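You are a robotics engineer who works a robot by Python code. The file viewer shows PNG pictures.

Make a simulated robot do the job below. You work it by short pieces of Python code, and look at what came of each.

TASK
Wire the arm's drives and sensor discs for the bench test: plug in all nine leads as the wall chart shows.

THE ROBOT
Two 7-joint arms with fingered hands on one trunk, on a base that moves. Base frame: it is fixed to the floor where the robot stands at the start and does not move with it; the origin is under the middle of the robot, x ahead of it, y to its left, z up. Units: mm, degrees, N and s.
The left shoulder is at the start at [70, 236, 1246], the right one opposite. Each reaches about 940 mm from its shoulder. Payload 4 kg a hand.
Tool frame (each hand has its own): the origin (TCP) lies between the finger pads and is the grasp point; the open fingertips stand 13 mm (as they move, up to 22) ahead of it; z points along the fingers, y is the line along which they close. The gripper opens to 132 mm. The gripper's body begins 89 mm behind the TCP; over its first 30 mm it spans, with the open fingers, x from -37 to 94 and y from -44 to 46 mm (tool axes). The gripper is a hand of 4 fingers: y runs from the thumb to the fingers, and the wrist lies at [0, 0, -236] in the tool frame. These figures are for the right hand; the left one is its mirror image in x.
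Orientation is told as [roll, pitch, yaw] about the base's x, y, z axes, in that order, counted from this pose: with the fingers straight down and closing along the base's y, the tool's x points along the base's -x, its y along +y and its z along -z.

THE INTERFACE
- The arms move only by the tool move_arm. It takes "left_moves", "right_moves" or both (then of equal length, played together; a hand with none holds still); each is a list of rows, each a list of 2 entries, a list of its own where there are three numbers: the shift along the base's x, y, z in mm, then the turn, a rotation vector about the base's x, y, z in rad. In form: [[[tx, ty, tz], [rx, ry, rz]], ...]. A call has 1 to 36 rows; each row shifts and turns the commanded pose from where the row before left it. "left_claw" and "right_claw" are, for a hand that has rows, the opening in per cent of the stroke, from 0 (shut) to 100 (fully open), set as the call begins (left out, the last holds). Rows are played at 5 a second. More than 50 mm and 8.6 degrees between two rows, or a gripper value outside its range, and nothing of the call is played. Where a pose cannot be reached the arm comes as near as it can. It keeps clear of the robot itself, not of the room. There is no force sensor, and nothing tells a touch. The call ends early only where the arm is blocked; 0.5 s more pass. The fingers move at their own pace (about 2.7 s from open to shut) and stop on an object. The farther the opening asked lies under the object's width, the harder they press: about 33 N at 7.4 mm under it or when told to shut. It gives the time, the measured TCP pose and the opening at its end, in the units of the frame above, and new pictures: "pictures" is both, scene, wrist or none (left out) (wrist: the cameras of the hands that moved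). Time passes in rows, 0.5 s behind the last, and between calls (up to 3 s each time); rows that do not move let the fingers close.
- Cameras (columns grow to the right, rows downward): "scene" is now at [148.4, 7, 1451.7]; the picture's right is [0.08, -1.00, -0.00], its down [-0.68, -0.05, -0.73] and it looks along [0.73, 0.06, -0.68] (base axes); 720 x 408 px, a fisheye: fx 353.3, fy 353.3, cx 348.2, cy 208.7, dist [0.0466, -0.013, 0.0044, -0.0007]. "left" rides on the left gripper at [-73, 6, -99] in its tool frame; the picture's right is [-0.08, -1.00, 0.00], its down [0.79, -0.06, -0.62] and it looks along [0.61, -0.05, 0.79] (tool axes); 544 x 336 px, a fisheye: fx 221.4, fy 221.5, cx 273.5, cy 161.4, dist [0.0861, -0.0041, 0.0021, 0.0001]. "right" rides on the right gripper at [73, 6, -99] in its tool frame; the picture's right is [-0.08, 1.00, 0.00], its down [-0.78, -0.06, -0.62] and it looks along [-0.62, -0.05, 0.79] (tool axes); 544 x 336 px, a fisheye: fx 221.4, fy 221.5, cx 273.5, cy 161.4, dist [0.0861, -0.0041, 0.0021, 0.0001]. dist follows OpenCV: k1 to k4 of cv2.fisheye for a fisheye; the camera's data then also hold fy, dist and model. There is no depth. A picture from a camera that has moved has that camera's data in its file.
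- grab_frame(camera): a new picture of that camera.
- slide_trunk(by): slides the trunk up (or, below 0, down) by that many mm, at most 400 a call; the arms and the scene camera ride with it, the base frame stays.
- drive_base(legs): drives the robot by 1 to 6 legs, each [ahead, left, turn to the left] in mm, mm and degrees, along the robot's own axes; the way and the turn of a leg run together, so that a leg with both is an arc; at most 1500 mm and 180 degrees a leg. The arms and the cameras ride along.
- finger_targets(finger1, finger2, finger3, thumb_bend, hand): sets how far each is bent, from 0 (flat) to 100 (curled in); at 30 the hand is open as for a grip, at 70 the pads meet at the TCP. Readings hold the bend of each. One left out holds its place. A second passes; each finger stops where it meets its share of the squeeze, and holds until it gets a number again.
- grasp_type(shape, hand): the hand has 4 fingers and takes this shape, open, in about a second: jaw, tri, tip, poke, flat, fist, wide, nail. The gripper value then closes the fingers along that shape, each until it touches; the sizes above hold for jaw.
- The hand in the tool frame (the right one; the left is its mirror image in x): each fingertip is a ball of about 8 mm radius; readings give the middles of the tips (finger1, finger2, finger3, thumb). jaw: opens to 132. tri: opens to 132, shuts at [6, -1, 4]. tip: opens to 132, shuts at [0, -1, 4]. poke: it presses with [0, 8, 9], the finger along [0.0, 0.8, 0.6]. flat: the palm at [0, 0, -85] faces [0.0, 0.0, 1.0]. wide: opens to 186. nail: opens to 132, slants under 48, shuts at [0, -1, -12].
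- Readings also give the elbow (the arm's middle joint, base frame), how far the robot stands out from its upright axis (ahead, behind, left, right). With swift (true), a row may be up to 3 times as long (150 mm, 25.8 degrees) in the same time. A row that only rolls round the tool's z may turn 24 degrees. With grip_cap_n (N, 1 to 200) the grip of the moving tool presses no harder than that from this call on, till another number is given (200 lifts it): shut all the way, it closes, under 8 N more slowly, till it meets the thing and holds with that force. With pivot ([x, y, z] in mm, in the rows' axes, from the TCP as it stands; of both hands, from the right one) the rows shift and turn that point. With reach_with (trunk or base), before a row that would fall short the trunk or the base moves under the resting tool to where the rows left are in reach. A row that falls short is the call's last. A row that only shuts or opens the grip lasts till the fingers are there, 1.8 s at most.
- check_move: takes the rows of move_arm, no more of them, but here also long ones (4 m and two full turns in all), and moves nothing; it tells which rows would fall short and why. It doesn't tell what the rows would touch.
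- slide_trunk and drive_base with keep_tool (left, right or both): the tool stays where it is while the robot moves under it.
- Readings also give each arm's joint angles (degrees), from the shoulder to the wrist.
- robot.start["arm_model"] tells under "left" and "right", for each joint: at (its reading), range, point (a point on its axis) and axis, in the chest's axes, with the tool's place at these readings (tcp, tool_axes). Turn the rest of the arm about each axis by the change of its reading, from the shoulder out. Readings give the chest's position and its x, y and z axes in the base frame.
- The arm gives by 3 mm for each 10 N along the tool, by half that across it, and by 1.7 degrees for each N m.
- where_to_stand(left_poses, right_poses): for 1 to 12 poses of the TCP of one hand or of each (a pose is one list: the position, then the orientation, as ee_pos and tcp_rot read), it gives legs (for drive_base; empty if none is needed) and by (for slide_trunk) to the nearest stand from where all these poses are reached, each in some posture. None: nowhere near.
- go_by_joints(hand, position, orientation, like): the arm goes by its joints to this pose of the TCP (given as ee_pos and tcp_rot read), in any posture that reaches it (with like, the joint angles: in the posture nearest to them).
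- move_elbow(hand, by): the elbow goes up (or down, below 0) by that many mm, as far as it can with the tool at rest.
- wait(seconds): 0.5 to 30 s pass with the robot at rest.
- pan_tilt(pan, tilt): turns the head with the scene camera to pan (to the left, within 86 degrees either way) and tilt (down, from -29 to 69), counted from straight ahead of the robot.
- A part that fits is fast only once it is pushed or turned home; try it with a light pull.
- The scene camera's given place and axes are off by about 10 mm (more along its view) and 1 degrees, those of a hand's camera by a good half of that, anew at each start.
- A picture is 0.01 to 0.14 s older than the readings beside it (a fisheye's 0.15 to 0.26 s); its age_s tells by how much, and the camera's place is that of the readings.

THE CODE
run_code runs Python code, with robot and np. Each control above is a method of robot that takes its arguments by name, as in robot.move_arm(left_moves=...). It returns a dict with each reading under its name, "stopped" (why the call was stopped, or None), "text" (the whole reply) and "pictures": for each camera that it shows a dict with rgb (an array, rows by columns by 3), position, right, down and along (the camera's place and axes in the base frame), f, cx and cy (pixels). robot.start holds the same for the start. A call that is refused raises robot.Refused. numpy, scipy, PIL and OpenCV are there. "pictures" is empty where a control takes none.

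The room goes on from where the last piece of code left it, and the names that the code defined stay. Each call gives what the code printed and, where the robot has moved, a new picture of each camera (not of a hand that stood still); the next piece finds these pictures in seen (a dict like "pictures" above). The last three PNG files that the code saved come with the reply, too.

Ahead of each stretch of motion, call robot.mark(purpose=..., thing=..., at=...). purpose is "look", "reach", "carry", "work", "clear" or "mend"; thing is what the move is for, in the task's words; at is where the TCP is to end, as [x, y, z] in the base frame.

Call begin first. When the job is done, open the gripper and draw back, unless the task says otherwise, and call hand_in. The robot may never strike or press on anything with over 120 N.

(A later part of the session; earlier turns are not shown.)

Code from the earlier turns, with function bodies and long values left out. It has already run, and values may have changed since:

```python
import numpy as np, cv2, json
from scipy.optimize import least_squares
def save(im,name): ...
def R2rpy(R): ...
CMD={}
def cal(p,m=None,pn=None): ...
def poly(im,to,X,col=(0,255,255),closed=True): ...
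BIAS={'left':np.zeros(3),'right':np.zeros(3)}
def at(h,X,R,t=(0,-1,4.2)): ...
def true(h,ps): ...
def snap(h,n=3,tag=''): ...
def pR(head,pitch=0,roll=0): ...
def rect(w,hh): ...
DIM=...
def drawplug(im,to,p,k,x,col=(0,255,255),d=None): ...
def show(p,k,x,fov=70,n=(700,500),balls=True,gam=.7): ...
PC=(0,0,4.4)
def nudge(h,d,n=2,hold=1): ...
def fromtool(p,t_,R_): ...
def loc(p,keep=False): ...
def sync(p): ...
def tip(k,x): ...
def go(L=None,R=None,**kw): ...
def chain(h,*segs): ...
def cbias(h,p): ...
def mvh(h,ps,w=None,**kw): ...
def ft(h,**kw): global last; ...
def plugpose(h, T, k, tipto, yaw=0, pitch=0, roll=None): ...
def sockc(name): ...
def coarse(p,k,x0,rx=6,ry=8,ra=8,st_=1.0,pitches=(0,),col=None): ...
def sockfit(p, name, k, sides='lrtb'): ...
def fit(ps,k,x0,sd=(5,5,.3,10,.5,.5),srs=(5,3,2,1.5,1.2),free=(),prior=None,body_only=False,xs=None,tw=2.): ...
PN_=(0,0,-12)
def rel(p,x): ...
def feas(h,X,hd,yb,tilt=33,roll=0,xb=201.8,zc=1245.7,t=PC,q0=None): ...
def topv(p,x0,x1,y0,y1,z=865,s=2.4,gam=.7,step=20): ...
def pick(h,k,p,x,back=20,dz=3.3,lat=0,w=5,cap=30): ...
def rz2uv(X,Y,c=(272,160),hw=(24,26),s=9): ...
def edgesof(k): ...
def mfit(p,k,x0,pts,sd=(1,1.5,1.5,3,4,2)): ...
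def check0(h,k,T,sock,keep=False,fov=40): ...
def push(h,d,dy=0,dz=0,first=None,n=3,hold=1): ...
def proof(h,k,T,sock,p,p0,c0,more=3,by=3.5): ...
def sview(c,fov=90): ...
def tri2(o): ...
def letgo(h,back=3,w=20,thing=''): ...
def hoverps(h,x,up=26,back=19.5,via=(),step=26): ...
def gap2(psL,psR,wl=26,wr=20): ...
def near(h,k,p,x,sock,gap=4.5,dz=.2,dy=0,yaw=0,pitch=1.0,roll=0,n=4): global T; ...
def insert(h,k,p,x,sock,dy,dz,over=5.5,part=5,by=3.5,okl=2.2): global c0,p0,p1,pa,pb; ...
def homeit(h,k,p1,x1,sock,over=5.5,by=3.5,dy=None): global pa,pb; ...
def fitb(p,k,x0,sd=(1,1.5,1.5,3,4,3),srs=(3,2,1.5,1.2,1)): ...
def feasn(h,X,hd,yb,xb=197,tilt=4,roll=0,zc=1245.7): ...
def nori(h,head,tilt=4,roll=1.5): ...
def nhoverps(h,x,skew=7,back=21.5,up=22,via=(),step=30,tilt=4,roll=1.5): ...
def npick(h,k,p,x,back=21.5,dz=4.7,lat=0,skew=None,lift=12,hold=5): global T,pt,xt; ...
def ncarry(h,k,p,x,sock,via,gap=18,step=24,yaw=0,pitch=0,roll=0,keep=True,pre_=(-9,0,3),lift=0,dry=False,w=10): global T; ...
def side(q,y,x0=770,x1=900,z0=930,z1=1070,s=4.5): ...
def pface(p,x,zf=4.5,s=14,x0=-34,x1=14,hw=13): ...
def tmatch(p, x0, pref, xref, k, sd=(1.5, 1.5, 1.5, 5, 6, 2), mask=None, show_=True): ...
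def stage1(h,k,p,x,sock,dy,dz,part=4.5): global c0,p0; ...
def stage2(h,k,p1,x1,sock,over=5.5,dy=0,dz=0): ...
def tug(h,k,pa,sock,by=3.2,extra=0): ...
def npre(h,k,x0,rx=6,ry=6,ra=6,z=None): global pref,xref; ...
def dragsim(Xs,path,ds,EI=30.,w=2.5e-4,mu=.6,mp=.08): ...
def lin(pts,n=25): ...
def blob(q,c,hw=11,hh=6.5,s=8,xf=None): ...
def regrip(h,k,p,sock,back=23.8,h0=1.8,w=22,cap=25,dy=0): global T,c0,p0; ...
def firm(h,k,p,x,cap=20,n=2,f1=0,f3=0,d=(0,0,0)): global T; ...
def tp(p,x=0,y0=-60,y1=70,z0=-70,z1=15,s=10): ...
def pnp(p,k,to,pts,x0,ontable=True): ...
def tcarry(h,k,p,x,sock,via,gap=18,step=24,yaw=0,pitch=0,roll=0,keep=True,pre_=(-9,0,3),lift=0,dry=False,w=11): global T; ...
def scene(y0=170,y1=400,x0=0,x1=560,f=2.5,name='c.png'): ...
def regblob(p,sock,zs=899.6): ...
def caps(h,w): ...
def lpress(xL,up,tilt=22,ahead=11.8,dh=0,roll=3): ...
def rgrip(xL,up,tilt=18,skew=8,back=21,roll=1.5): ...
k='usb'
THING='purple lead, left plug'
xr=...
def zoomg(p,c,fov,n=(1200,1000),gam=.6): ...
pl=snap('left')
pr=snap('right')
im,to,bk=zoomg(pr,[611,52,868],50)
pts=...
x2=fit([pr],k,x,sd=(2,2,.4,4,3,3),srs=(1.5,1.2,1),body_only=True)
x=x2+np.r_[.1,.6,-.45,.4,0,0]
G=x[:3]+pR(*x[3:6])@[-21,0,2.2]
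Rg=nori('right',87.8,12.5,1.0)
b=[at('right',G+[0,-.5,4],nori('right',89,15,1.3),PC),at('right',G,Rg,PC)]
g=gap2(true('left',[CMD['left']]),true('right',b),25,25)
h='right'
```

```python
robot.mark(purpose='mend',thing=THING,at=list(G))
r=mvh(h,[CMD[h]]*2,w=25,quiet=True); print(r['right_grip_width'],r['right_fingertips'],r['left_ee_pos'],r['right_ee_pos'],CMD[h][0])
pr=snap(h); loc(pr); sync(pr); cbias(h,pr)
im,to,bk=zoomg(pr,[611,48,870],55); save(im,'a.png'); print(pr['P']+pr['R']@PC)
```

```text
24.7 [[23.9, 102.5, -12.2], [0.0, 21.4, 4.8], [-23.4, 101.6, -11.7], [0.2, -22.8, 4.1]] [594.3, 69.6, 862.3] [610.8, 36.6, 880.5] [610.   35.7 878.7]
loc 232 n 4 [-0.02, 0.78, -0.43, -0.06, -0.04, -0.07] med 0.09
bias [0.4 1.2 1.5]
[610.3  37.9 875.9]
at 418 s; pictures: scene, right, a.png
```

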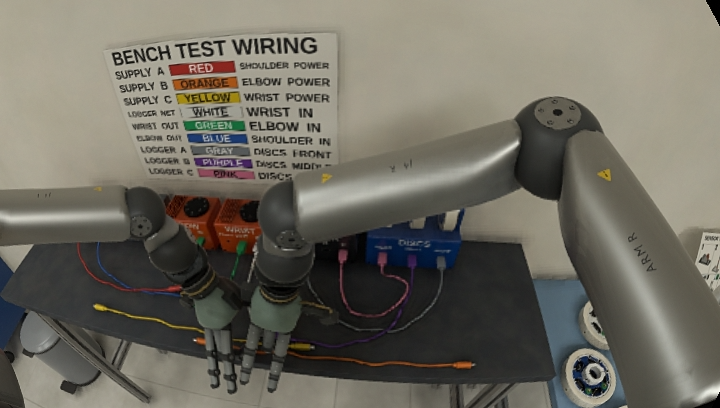

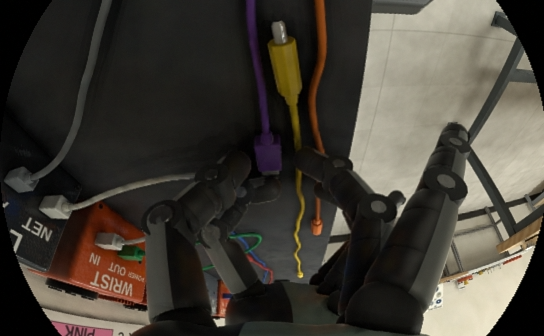

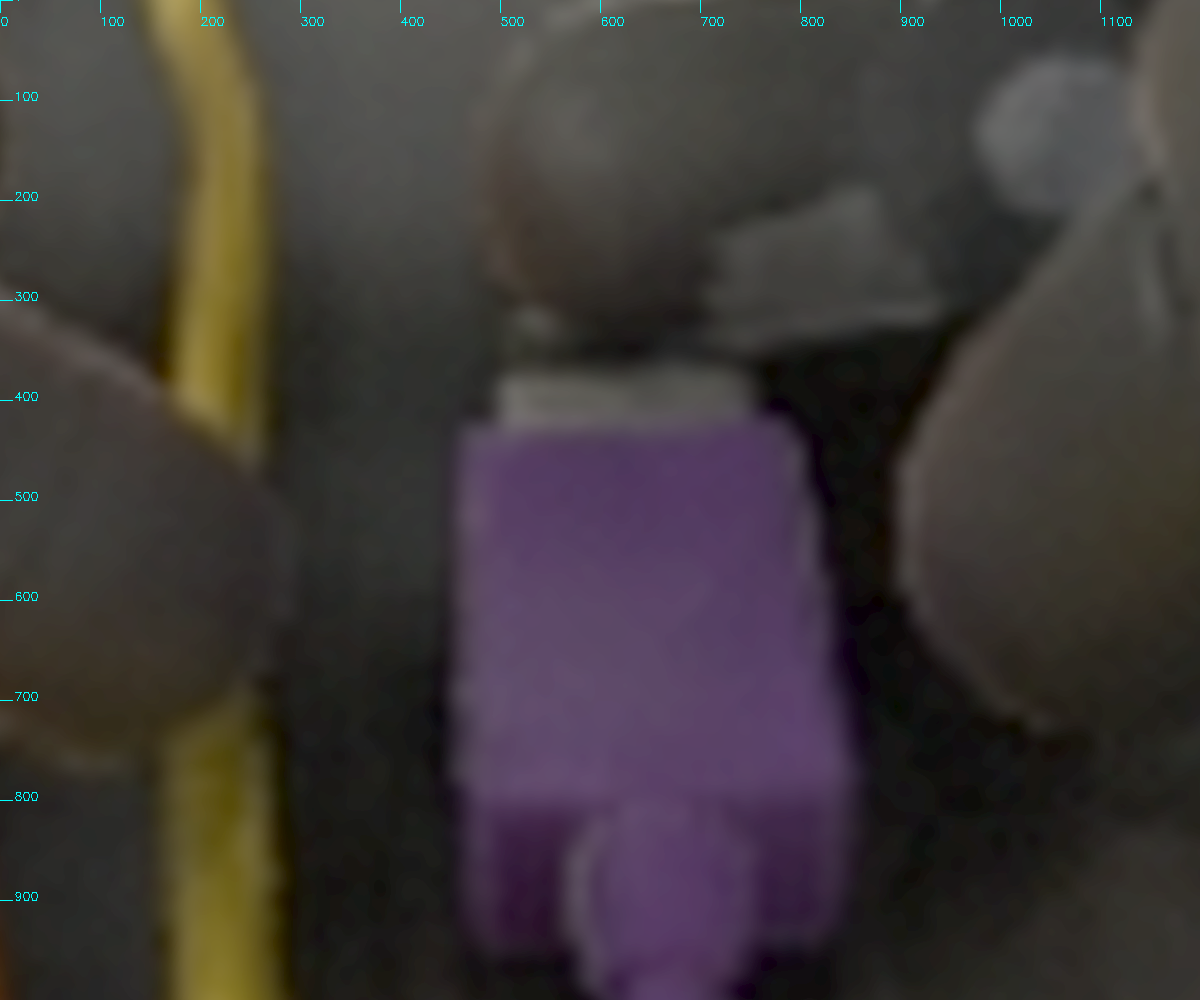

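```python
pts=[((8.7,6.15,2.1),(497,372)),((8.7,-6.15,2.1),(757,362)),((0,7.9,4.5),(455,428)),((0,-7.9,4.5),(795,412)),((-25.8,-7.9,4.5),(862,785)),((-25.8,7.9,4.5),(448,800)),((-25.8,7.9,-4.5),(465,955)),((-25.8,-7.9,-4.5),(845,945))]
x=pnp(pr,k,to,pts,np.r_[612.3,54,865,88,0,0]); xr2=fit([pr],k,np.r_[x[:2],865.1,x[3],0,0],sd=(3,3,.3,6,.3,.5),srs=(1.5,1.2,1)); rel(pr,xr2); print(xr2-xr)
b=im.copy(); drawplug(b,to,pr,k,xr2); save(b,'a.png')
```

```text
[613.   52.8 865.9  85.6  -2.1  -1.5] [ 0.6 -0.4 -1.5 -0.4  1.1  0.7  0.4  1.1 -2.4 -0.4  1.6 -0.3  0.7  0.6 -0.3 -0.3  1.4]
corner heights [1.1 0.7 2.1 1.7 3.2 2.8]
fit usb [612.9, 52.7, 865.2, 85.9, -0.1, -0.1] sd [0.1, 0.4, 0.3, 0.3, 0.3, 0.5] inl 0.89
pinch in plug frame [-14.9   1.5  10.7] plug ypr with hand upright [ -1.9 -12.7  -1.5]
[ 0.8 -4.3  0.   3.4  0.  -0.1]
at 418 s; pictures: a.png
```

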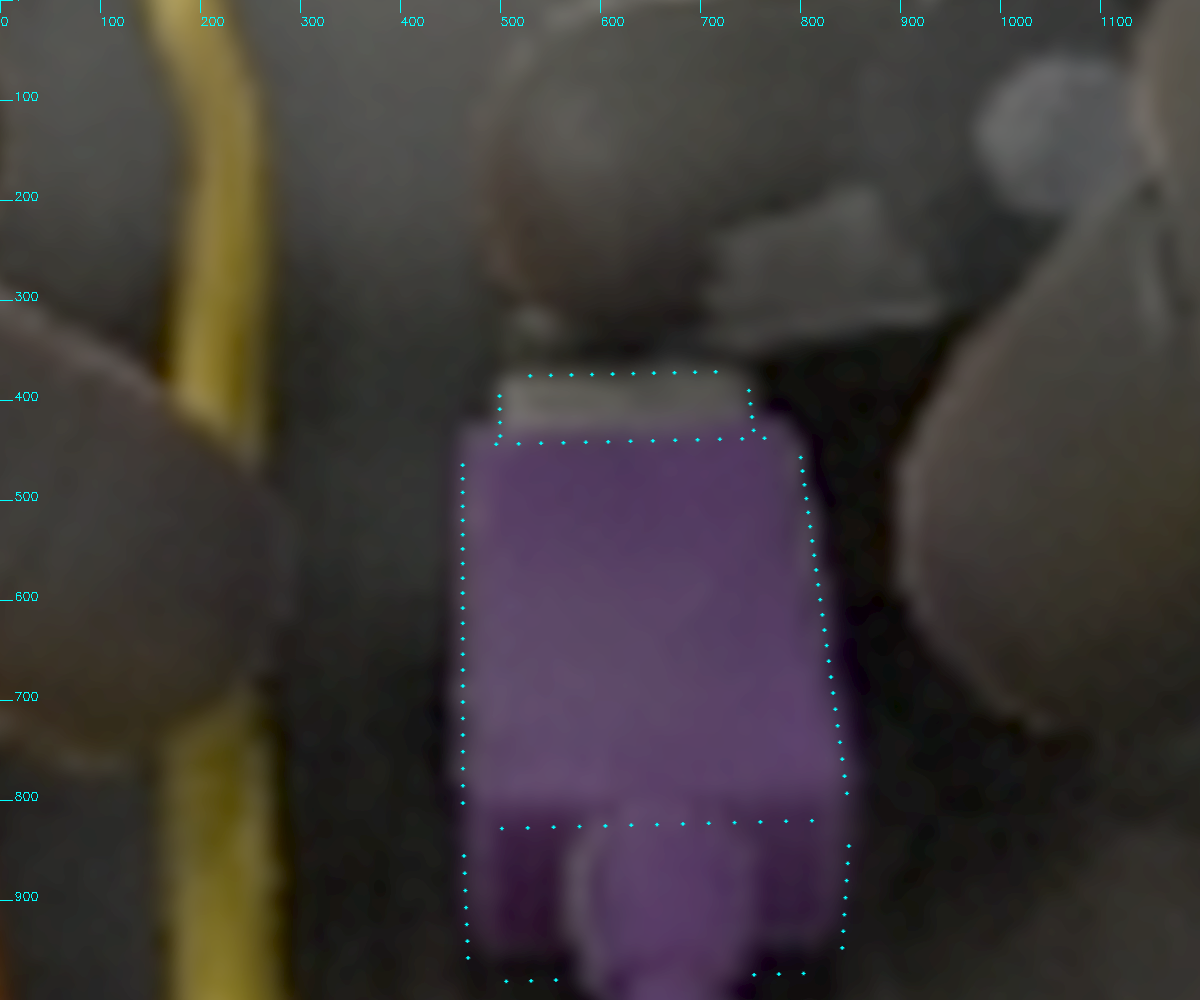

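```python
P,R=CMD['left']; a=[(P+[0,-.5,6],R),(P+[.2,-4.1,6],R),(P+[.2,-4.1,2.5],R),(P+[.2,-4.1,0],R)]
x=np.r_[613,52.9,865.6,86,-19.5,0]; G=x[:3]+pR(*x[3:6])@[-21,0,.8]; Rg=nori('right',90,12.5,1.0); print(G)
b=[at('right',G+[0,0,2],Rg,PC),at('right',G,Rg,PC)]; print(gap2(true('left',a),true('right',b),25,25))
go(a+[a[-1]],b)
pr=snap(h); loc(pr); sync(pr); cbias(h,pr)
im,to,bk=zoomg(pr,[612,44,870],55); x2=fit([pr],k,coarse(pr,k,x,rx=2,ry=3,ra=4,pitches=(0,3,6,-3)),sd=(2,2,.4,4,3,3),srs=(1.5,1.2,1),body_only=True); b_=im.copy(); drawplug(b_,to,pr,k,x2); save(b_,'a.png'); rel(pr,x2); print(pr['P']+pr['R']@PC)
```

```text
[611.6  33.4 873.4]
[14. 11. 10. 10.]
t 419.1 stopped None base [196.7, -129.6, 0.1] chest [203.2, -127.0, 1247.8]
left [593.6, 64.5, 862.0] [3.1, 27.4, 77.7] w 24.8 q [99.6, 60.3, -122.6, 119.6, -49.5, 14.1, -45.6]
right [611.4, 33.0, 878.2] [1.2, -12.6, 89.5] w 24.6 q [99.5, -5.8, -111.9, 95.5, -53.7, 5.6, 12.7]
 err left [-1.9 -0.1 -1.1] [-0.5 -0.1 -0. ] None
 err right [0.1 1.8 2. ] [ 0.1  0.2 -0.2] None
loc 233 n 4 [0.28, 0.65, 0.14, -0.03, 0.03, -0.07] med 0.08
bias [0.1 1.3 0.8]
fit usb [612.7, 52.9, 865.0, 84.1, -20.4, 0.7] sd [0.3, 0.5, 0.3, 0.7, 0.5, 1.2] inl 0.95
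pinch in plug frame [-21.   -0.6   0.3] plug ypr with hand upright [ -6.8 -32.8  -2. ]
[611.4  33.5 872.7]
at 419 s; pictures: scene, right, left, a.png
```

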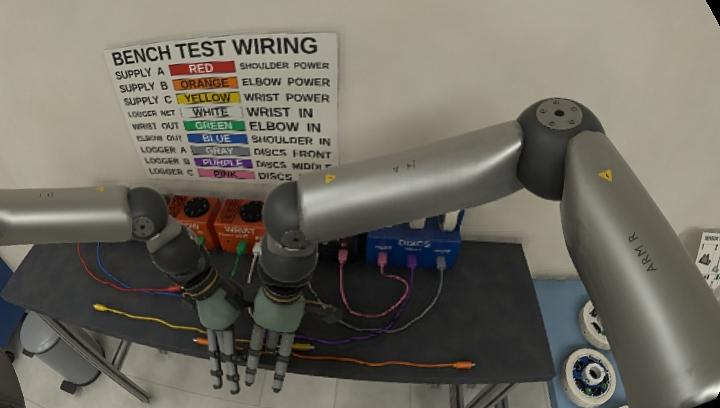

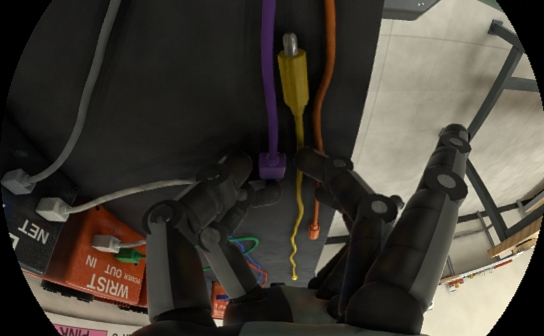

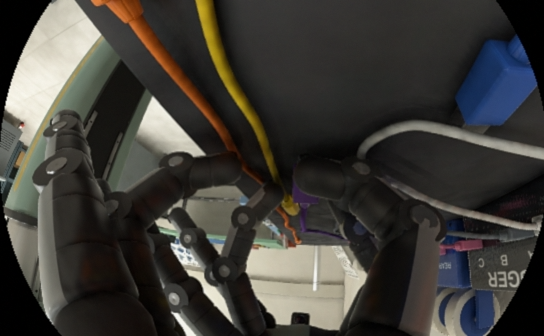

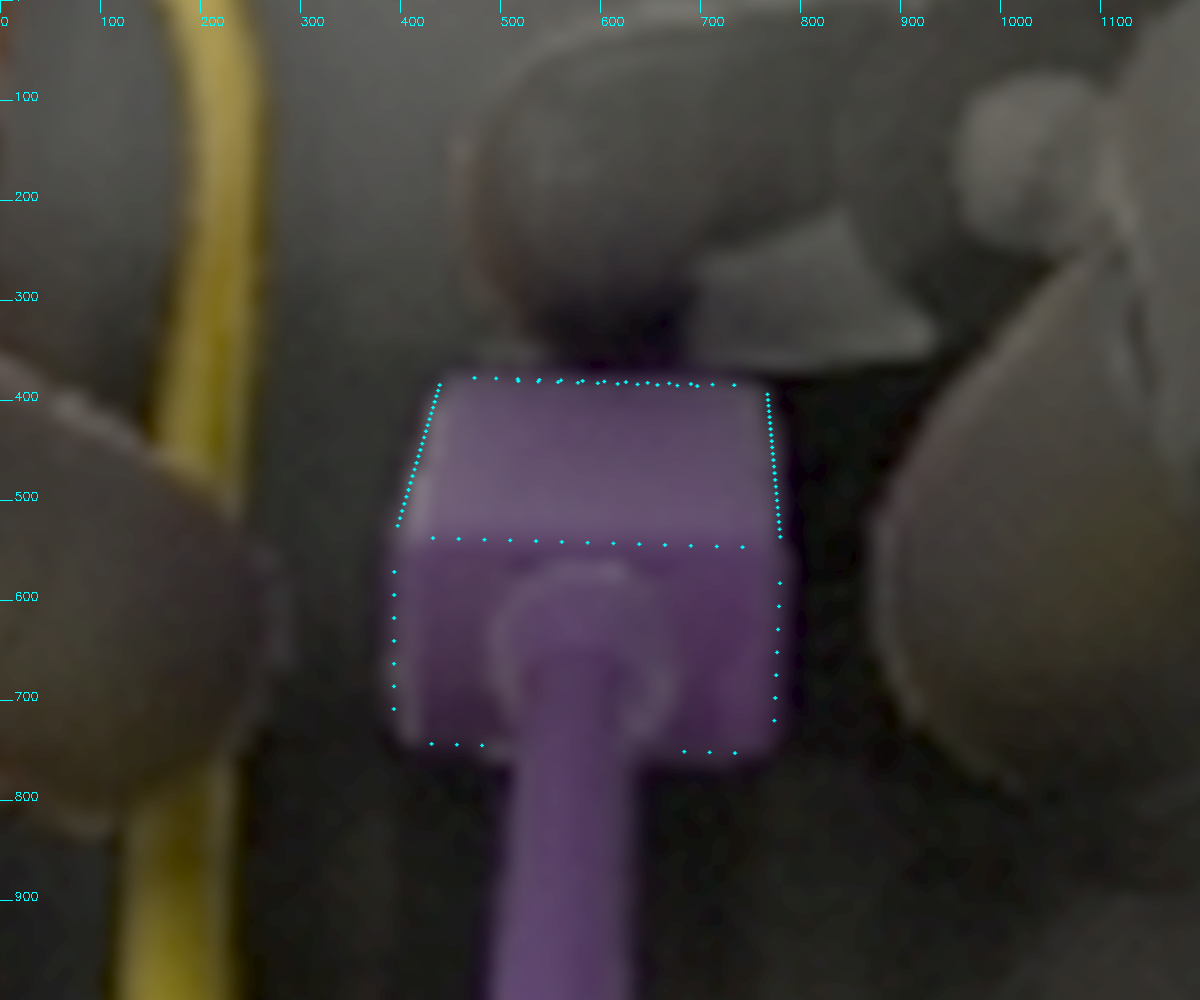

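```python
x=x2
r=mvh(h,nudge(h,(0,0,.5),1,0),w=5,grip_cap_n=30,quiet=True); print(r['right_grip_width'],r['right_fingertips'])
pa=snap(h); loc(pa); sync(pa)
xb=fit([pa],k,x,sd=(2,2,.6,5,3,3),srs=(3,2,1.5,1.2,1),body_only=True); T=rel(pa,xb)
save(show(pa,k,xb,60,(1000,800),False),'a.png')
```

```text
11.1 [[22.8, 95.0, -5.6], [0.1, 12.9, 5.0], [-22.6, 95.7, -6.2], [-0.1, -13.7, 3.2]]
loc 234 n 4 [0.29, 0.61, 0.17, -0.03, 0.03, -0.06] med 0.08
fit usb [612.8, 52.9, 865.0, 81.8, -22.1, 0.7] sd [0.4, 0.8, 0.5, 1.8, 0.6, 1.8] inl 0.80
pinch in plug frame [-21.1  -1.6  -0.3] plug ypr with hand upright [ -9.5 -34.4  -2.6]
at 421 s; pictures: scene, right, a.png
```

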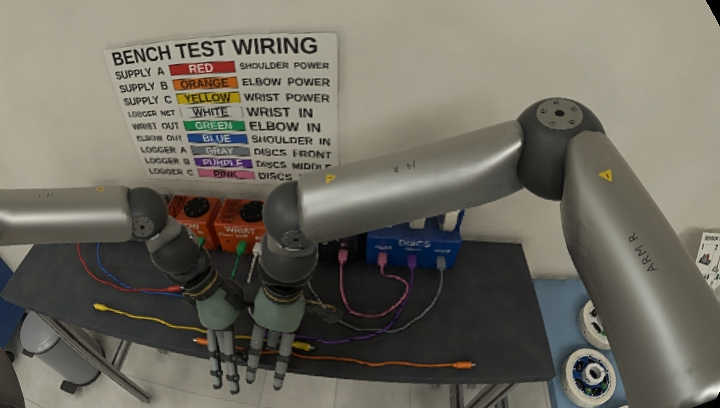

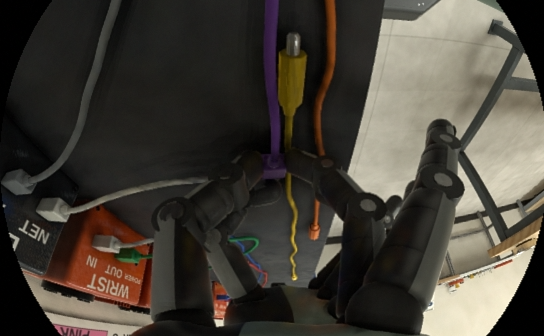

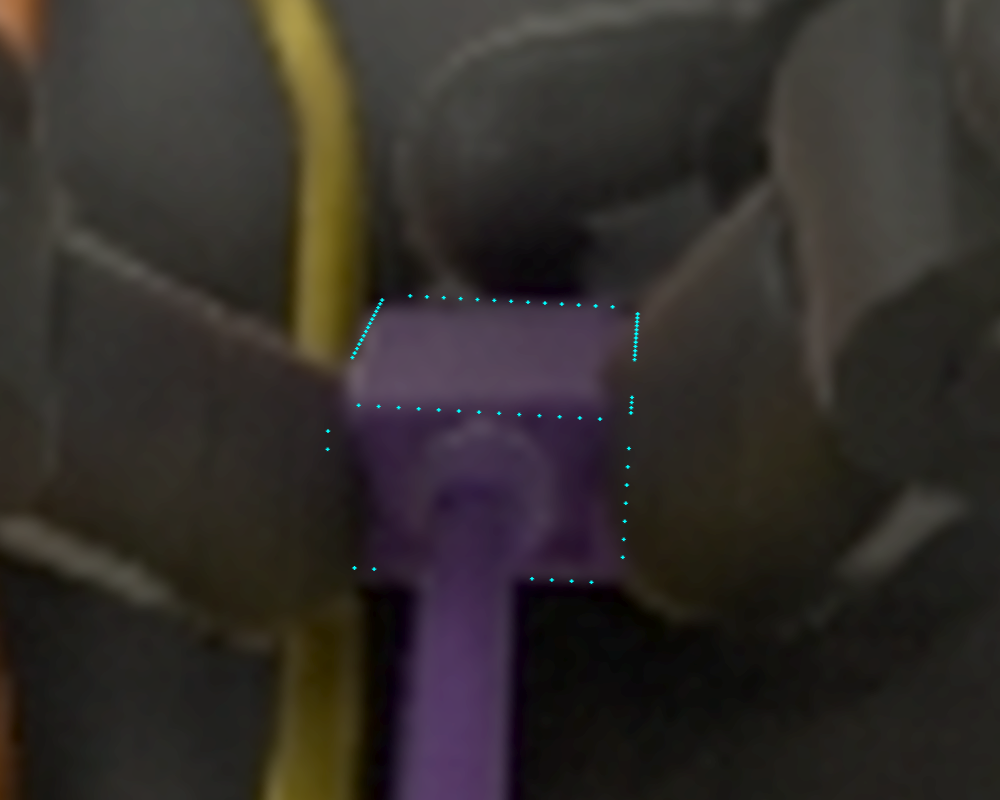

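```python
P,R=CMD['left']
psL=chain('left',([(P+[0,3,10],R)],10),([at('left',(610,130,925),nori('left',-98,20,2),PN_),at('left',(665,262,945),nori('left',-85,5,2),PN_)],36))
robot.mark(purpose='clear',thing=THING,at=list(psL[-1][0])); mvh('left',psL,quiet=True)
ft(h,finger1=0,finger3=0)
robot.mark(purpose='carry',thing=THING+' to LO_B',at=[755,-34,903])
c=CMD[h][0]+BIAS[h]+CMD[h][1]@np.array(PC)
r=mvh(h,chain(h,([at(h,c+[4,-2,20],nori(h,84,22,1),PC)],10)),quiet=True); print(r['right_fingertips'])
p=snap(h); loc(p); sync(p); cbias(h,p)
x=fit([p],k,fromtool(p,*T),sd=(1.5,1.5,1.5,4,5,4),srs=(2.5,2,1.5,1.2,1),body_only=True); T=rel(p,x)
save(show(p,k,x,50,(1000,800),False),'a.png')
```

```text
[[23.7, 92.7, -4.9], [0.1, 12.9, 5.0], [-23.1, 103.2, -12.8], [-0.1, -13.7, 3.2]] [10.0, 67.0, 0.0, 67.0]
[[23.1, 93.9, -4.8], [0.1, 12.9, 5.0], [-23.1, 103.2, -12.8], [-0.1, -13.7, 3.2]]
loc 235 n 6 [1.25, 0.79, 1.89, -0.0, 0.23, -0.1] med 0.14
bias [0.9 1.7 1.4]
fit usb [618.9, 52.5, 889.8, 77.0, -12.8, -1.9] sd [0.4, 1.2, 0.6, 2.3, 0.5, 1.6] inl 0.90
pinch in plug frame [-21.1  -2.   -0.7] plug ypr with hand upright [ -8.8 -34.8  -6.5]
at 425 s; pictures: scene, right, left, a.png
```

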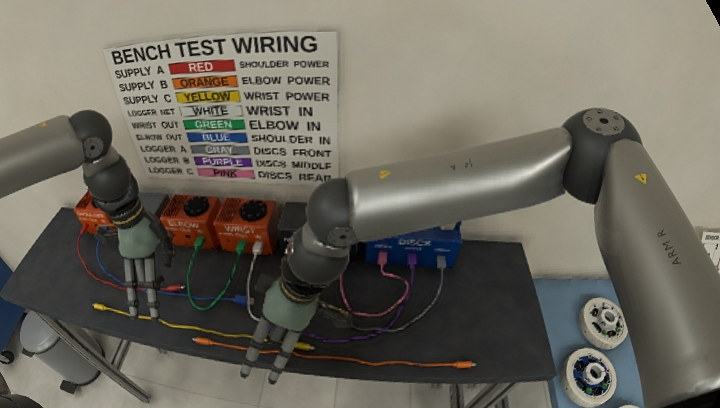

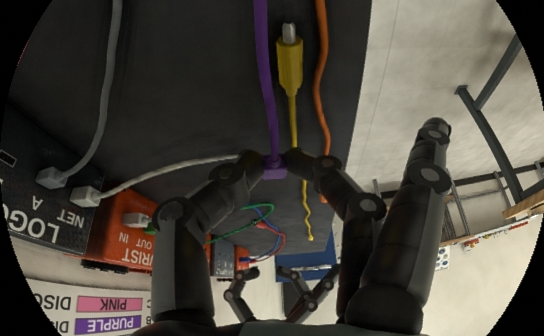

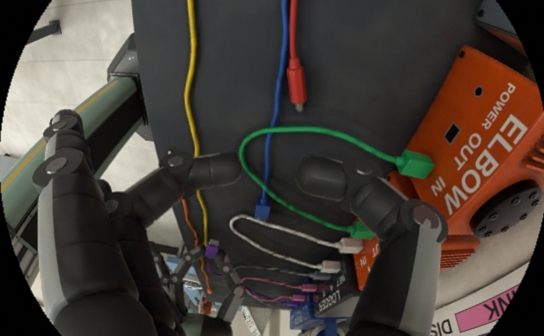

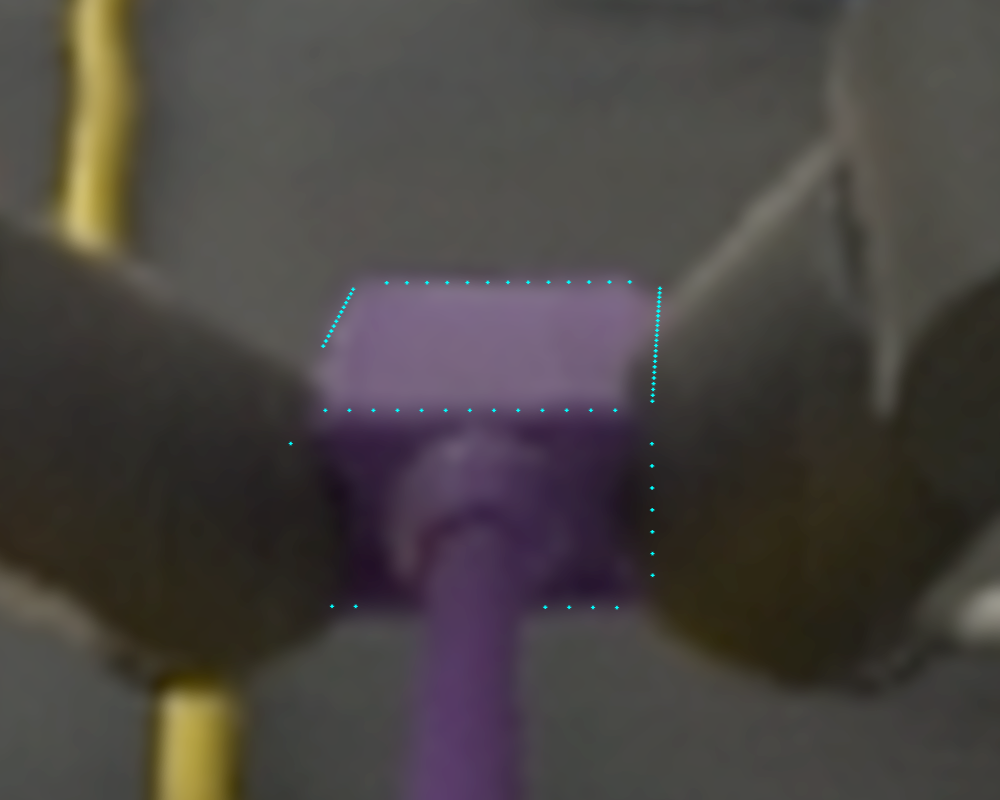

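```python
im,to,bk=zoomg(p,x[:3]+pR(*x[3:6])@[-14,0,0],30,(1200,1000),gam=.5); save(im,'a.png')
def nclear(h,P,R,w,socks):
    o={}
    for kk,c in caps(h,w).items():
        if kk in('cam','palm'): continue
        c=np.concatenate([np.linspace(a,b,5) for a,b in zip(c,c[1:])]); X=P+c[:,:3]@R.T
        for s_,kind in socks.items():
            S=sockc(s_); d=DIM[kind]; ds=[]
            for lo,hi in (([-d['L']-.5,-d['W']/2,-d['H']/2],[0,d['W']/2,d['H']/2]),([-d['L']-9,-3,-3],[0,3,3])):
                ds.append((np.linalg.norm(np.maximum(np.maximum(S+lo-X,X-S-hi),0),axis=1)-c[:,3]).min())
            if min(ds)<12: o[kk+' '+s_]=round(min(ds),1)
    return o
for yw,rl in((0,0),(2,1),(3,2)):
    e=plugpose(h,T,k,sockc('LO_B')+[8.7,0,0],yaw=yw,pitch=-1,roll=rl); print(R2rpy(e[1]),nclear(h,e[0]+BIAS[h],e[1],10,{'LO_A':'usb','LO_C':'usb','LO_N':'net'}))
```

```text
[  1.9 -34.3   6.1] {'thumb LO_C': np.float64(-3.7), 'finger LO_A': np.float64(-0.5)}
[  3.1 -34.4   7.4] {'thumb LO_C': np.float64(-5.0), 'finger LO_A': np.float64(1.1)}
[  4.3 -34.5   7.7] {'thumb LO_C': np.float64(-5.8), 'finger LO_A': np.float64(2.1)}
at 425 s; pictures: a.png
```

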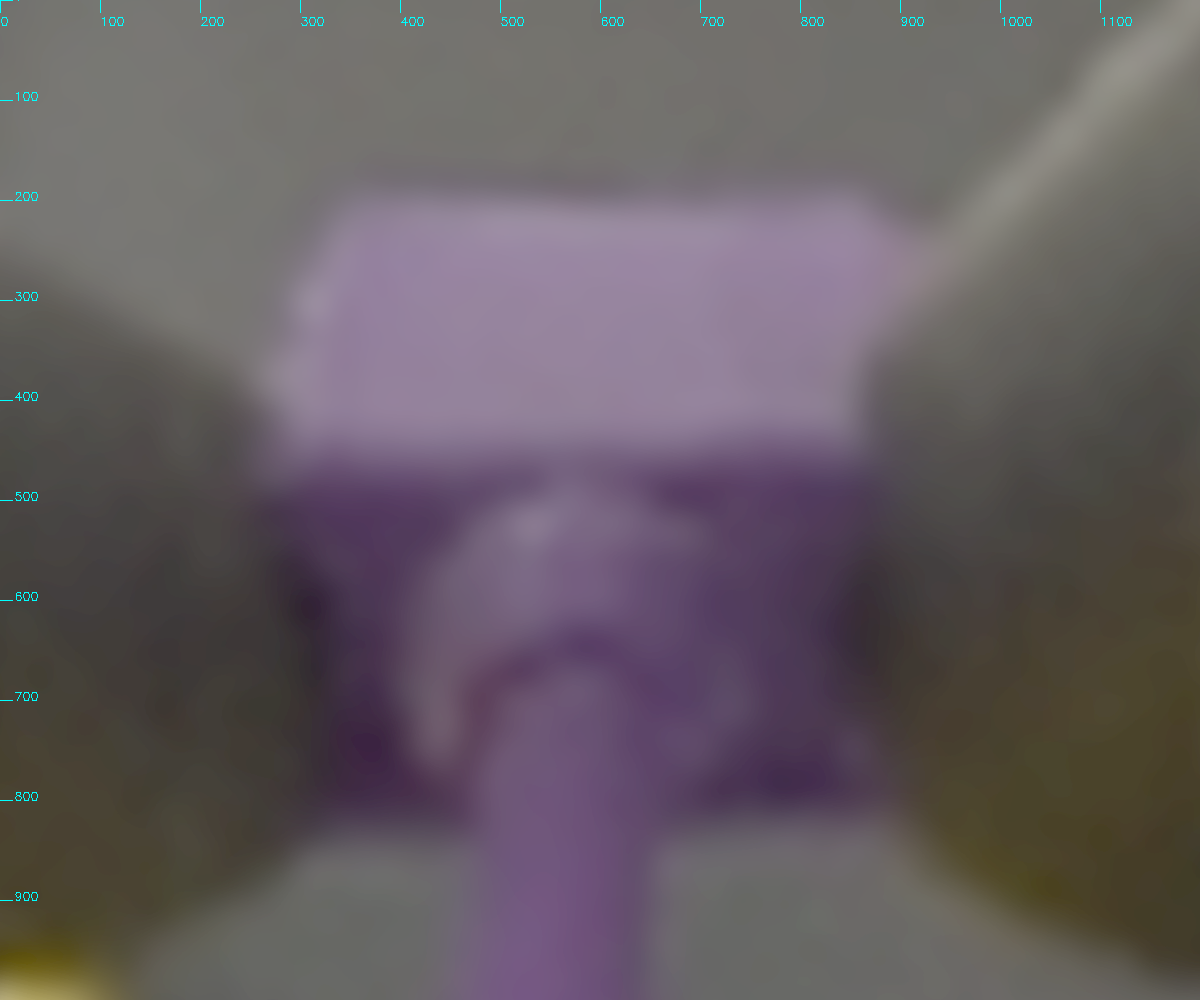

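```python
x_=x.copy(); c=x_[:3]+pR(*x_[3:6])@[-25.8,0,0]; x_[3]+=1.3; x_[5]+=-.3; x_[:3]=c+pR(*x_[3:6])@[25.8,0,0]; b_=im.copy(); drawplug(b_,to,p,k,x_); save(b_,'b.png'); x=x_; T=rel(p,x)
p,x=tcarry(h,k,p,x,'LO_B',via=[((650,0,925),60,28,1),((700,-28,935),25,33,1)],gap=16,yaw=-1.5,pitch=-1.5,roll=-.5,pre_=(-10,0,10))
```

```text
pinch in plug frame [-21.2  -2.1  -0.7] plug ypr with hand upright [ -7.2 -34.9  -6.2]
clear (box,table) {'thumb': (34.8, 29.6), 'finger': (38.3, 31.6), 'rear': (73.5, 35.3), 'front': (35.7, 59.2), 'cam': (155.5, 68.9), 'palm': (78.9, 116.5)}
18 rows; end [  2.1 -33.8   3.2]
clear (box,table) {'thumb': (10.1, 29.6), 'finger': (13.6, 31.6), 'rear': (48.9, 35.3), 'front': (11.5, 60.9), 'cam': (130.8, 68.9), 'palm': (57.1, 116.5)}
t 428.9 stopped None base [196.7, -129.6, 0.1] chest [205.7, -125.2, 1243.1]
right [751.1, -36.0, 903.2] [2.3, -33.9, 3.2] w 95.4 q [99.5, -3.6, -112.2, 98.0, -68.5, -27.8, 97.7]
 err right [1.7 1.6 1. ] [ 0.2 -0.1  0.1] None
loc 236 n 42 [0.24, 0.3, -1.11, 0.01, 0.05, 0.13] med 0.21
fit usb [773.9, -34.7, 900.5, -3.6, -1.6, 0.1] sd [0.7, 0.3, 0.2, 0.8, 0.5, 1.4] inl 0.88
pinch in plug frame [-21.1  -3.2  -0.8] plug ypr with hand upright [ -9.9 -34.8  -7.3]
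hand [750.2 -36.9 903.9] tip off socket [-16.1  -0.9   0.4] ypr [-3.6 -1.6  0.1]  | unrefitted [-16.1  -0.9   0.4]
at 429 s; pictures: scene, right, b.png, a.png
```

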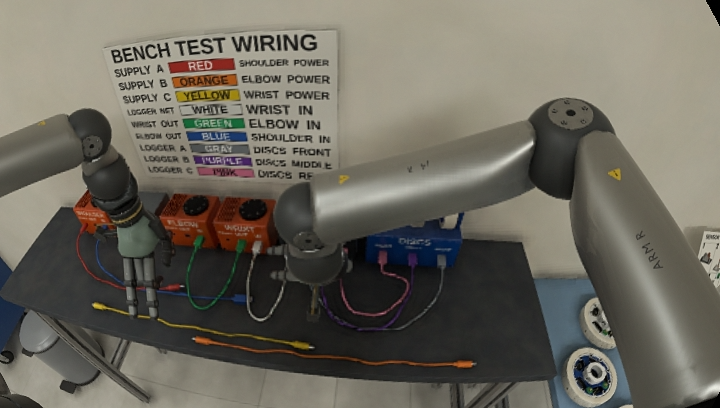

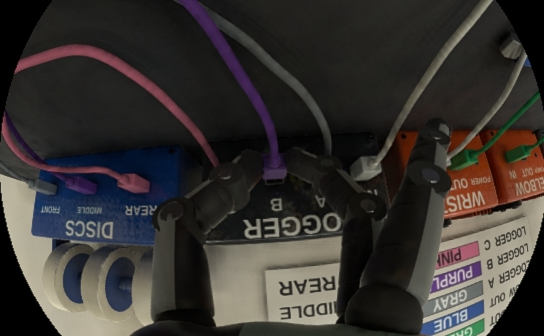

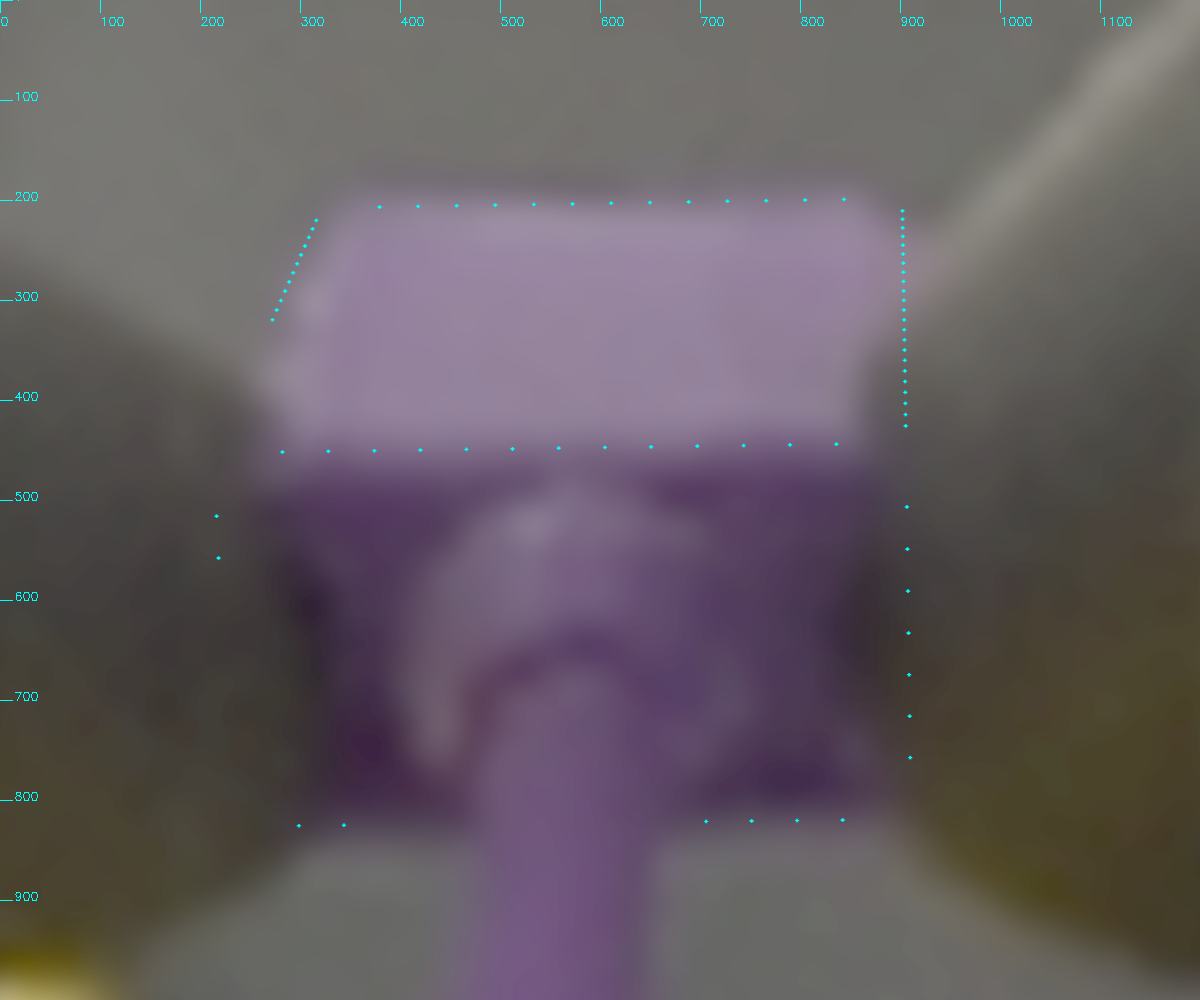

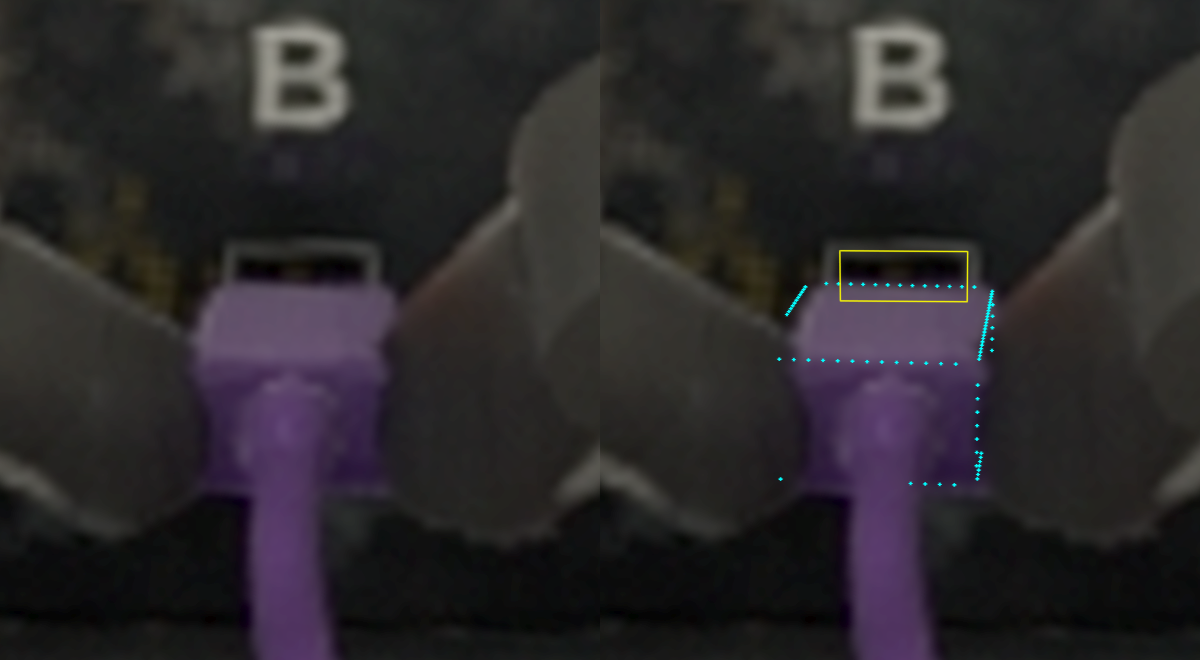

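```python
im,to,bk=zoomg(p,x[:3]+[-8,0,1],30,(1200,1100),gam=.5); save(im,'a.png'); print(cal(p)['position']); sockfit(p,'LO_B',k,sides='lrt')
```

```text
[625.  -39.  941.6]
LO_B edges l 6.85 r -6.15 t 1.95 b -0.95 -> y -34.05 z 900.40
at 429 s; pictures: a.png
```

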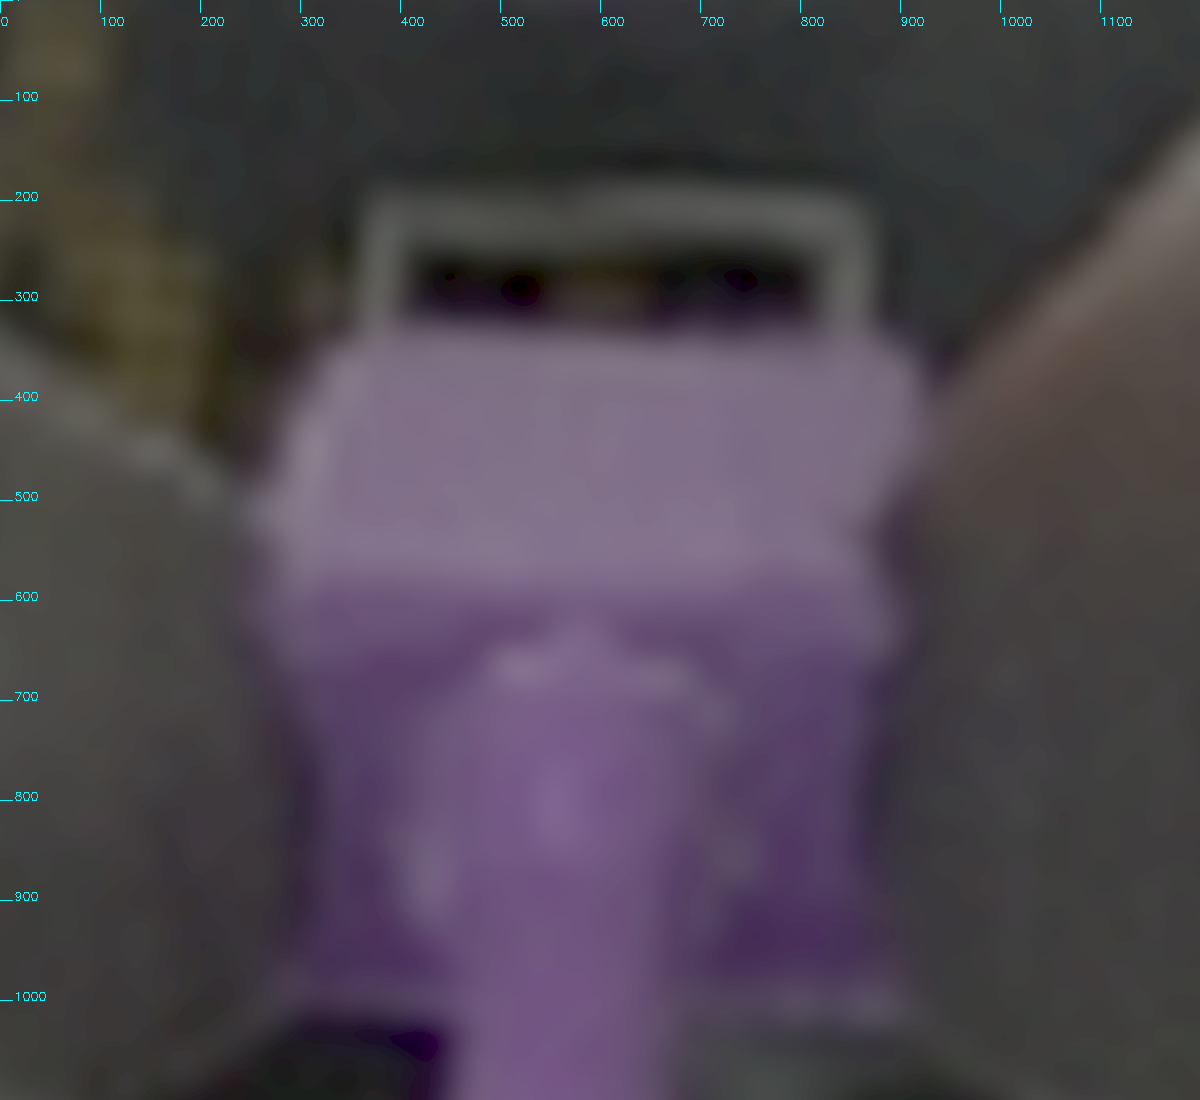

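```python
def pnp2(p,to,pts,x0,sx=1.0):
    M_=np.array([a for a,b in pts],float); U=np.array([b for a,b in pts],float)
    f=lambda x:np.r_[(to(M_@pR(*x[3:6]).T+x[:3])-U).ravel()/12,(x[0]-x0[0])/sx]
    s=least_squares(f,x0); print(s.x,np.round(s.fun,1)); return s.x
pts=[((0,7.9,4.5),(325,325)),((0,-7.9,4.5),(922,340)),((-25.8,0,4.5),(582,600)),((-25.8,0,-4.5),(574,1020)),((-25.8,0,0),(578,810))]
xp=pnp2(p,to,pts,x,.7); print(tip(k,xp)-sockc('LO_B')); rel(p,xp)
b_=im.copy(); drawplug(b_,to,p,k,xp); poly(b_,to,[sockc('LO_B')+(0,i,j) for i,j in rect(15,7.4)],(255,255,0)); save(b_,'a.png')
```

```text
[773.7 -35.  900.7  -0.5   0.1   1. ] [-0.3  0.1  0.3  0.1 -0.1  1.3  0.1 -1.5  0.   0.  -0.2]
[-16.2  -0.7   0.8]
pinch in plug frame [-21.1  -1.8  -0.4] plug ypr with hand upright [ -5.9 -33.6  -4.3]
at 429 s; pictures: a.png
```

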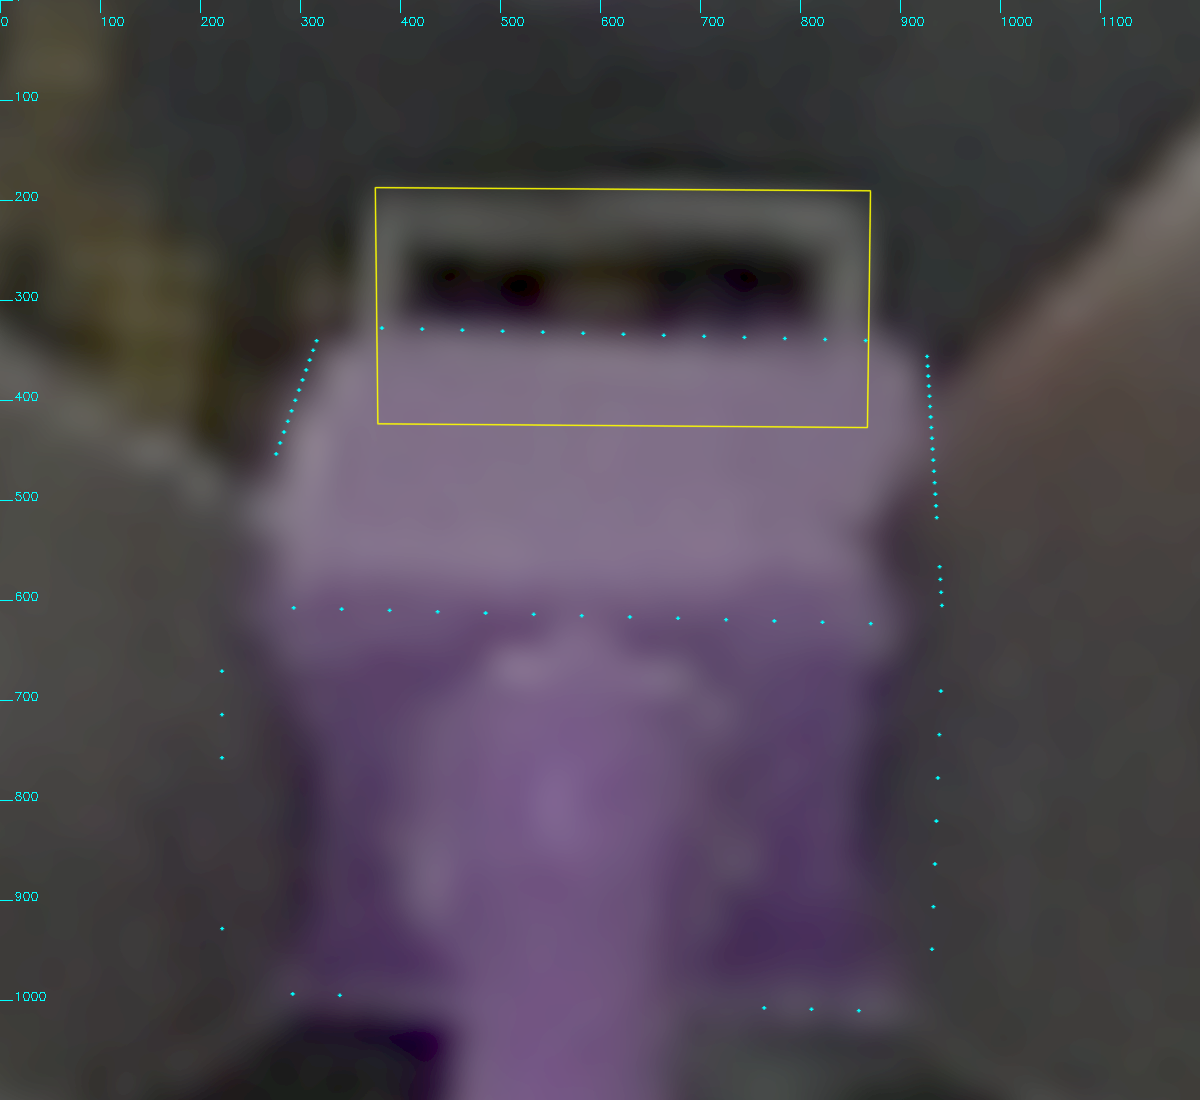

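```python
x=xp; cbias(h,p)
p,x=near(h,k,p,x,'LO_B',gap=3.5,dz=-.3,dy=.25,yaw=-1.2,pitch=-1.3,roll=0)
im,to,bk=zoomg(p,x[:3]+[-8,0,1],30,(1200,1100),gam=.5); drawplug(im,to,p,k,x); poly(im,to,[sockc('LO_B')+(0,i,j) for i,j in rect(15,7.4)],(255,255,0)); save(im,'b.png')
e=p['P']+[-(tip(k,x)-sockc('LO_B'))[0]+8.7,0,0]; print(R2rpy(p['R']),nclear(h,e,p['R'],10,{'LO_A':'usb','LO_C':'usb','LO_N':'net'}))
```

```text
bias [0.8 0.7 1.7]
loc 237 n 52 [-0.61, -1.1, -1.11, 0.01, 0.26, 0.39] med 0.18
hand [761.4 -35.9 902.5] tip off socket [-5.1  0.  -1.5] ypr [-0.9 -1.5 -0.1] tips [[0.1, 12.9, 5.0], [0.1, -13.2, 3.1]]
[  1.2 -32.3   3.4] {'thumb LO_C': np.float64(-3.2), 'finger LO_A': np.float64(-2.6)}
at 430 s; pictures: scene, right, a.png, b.png
```

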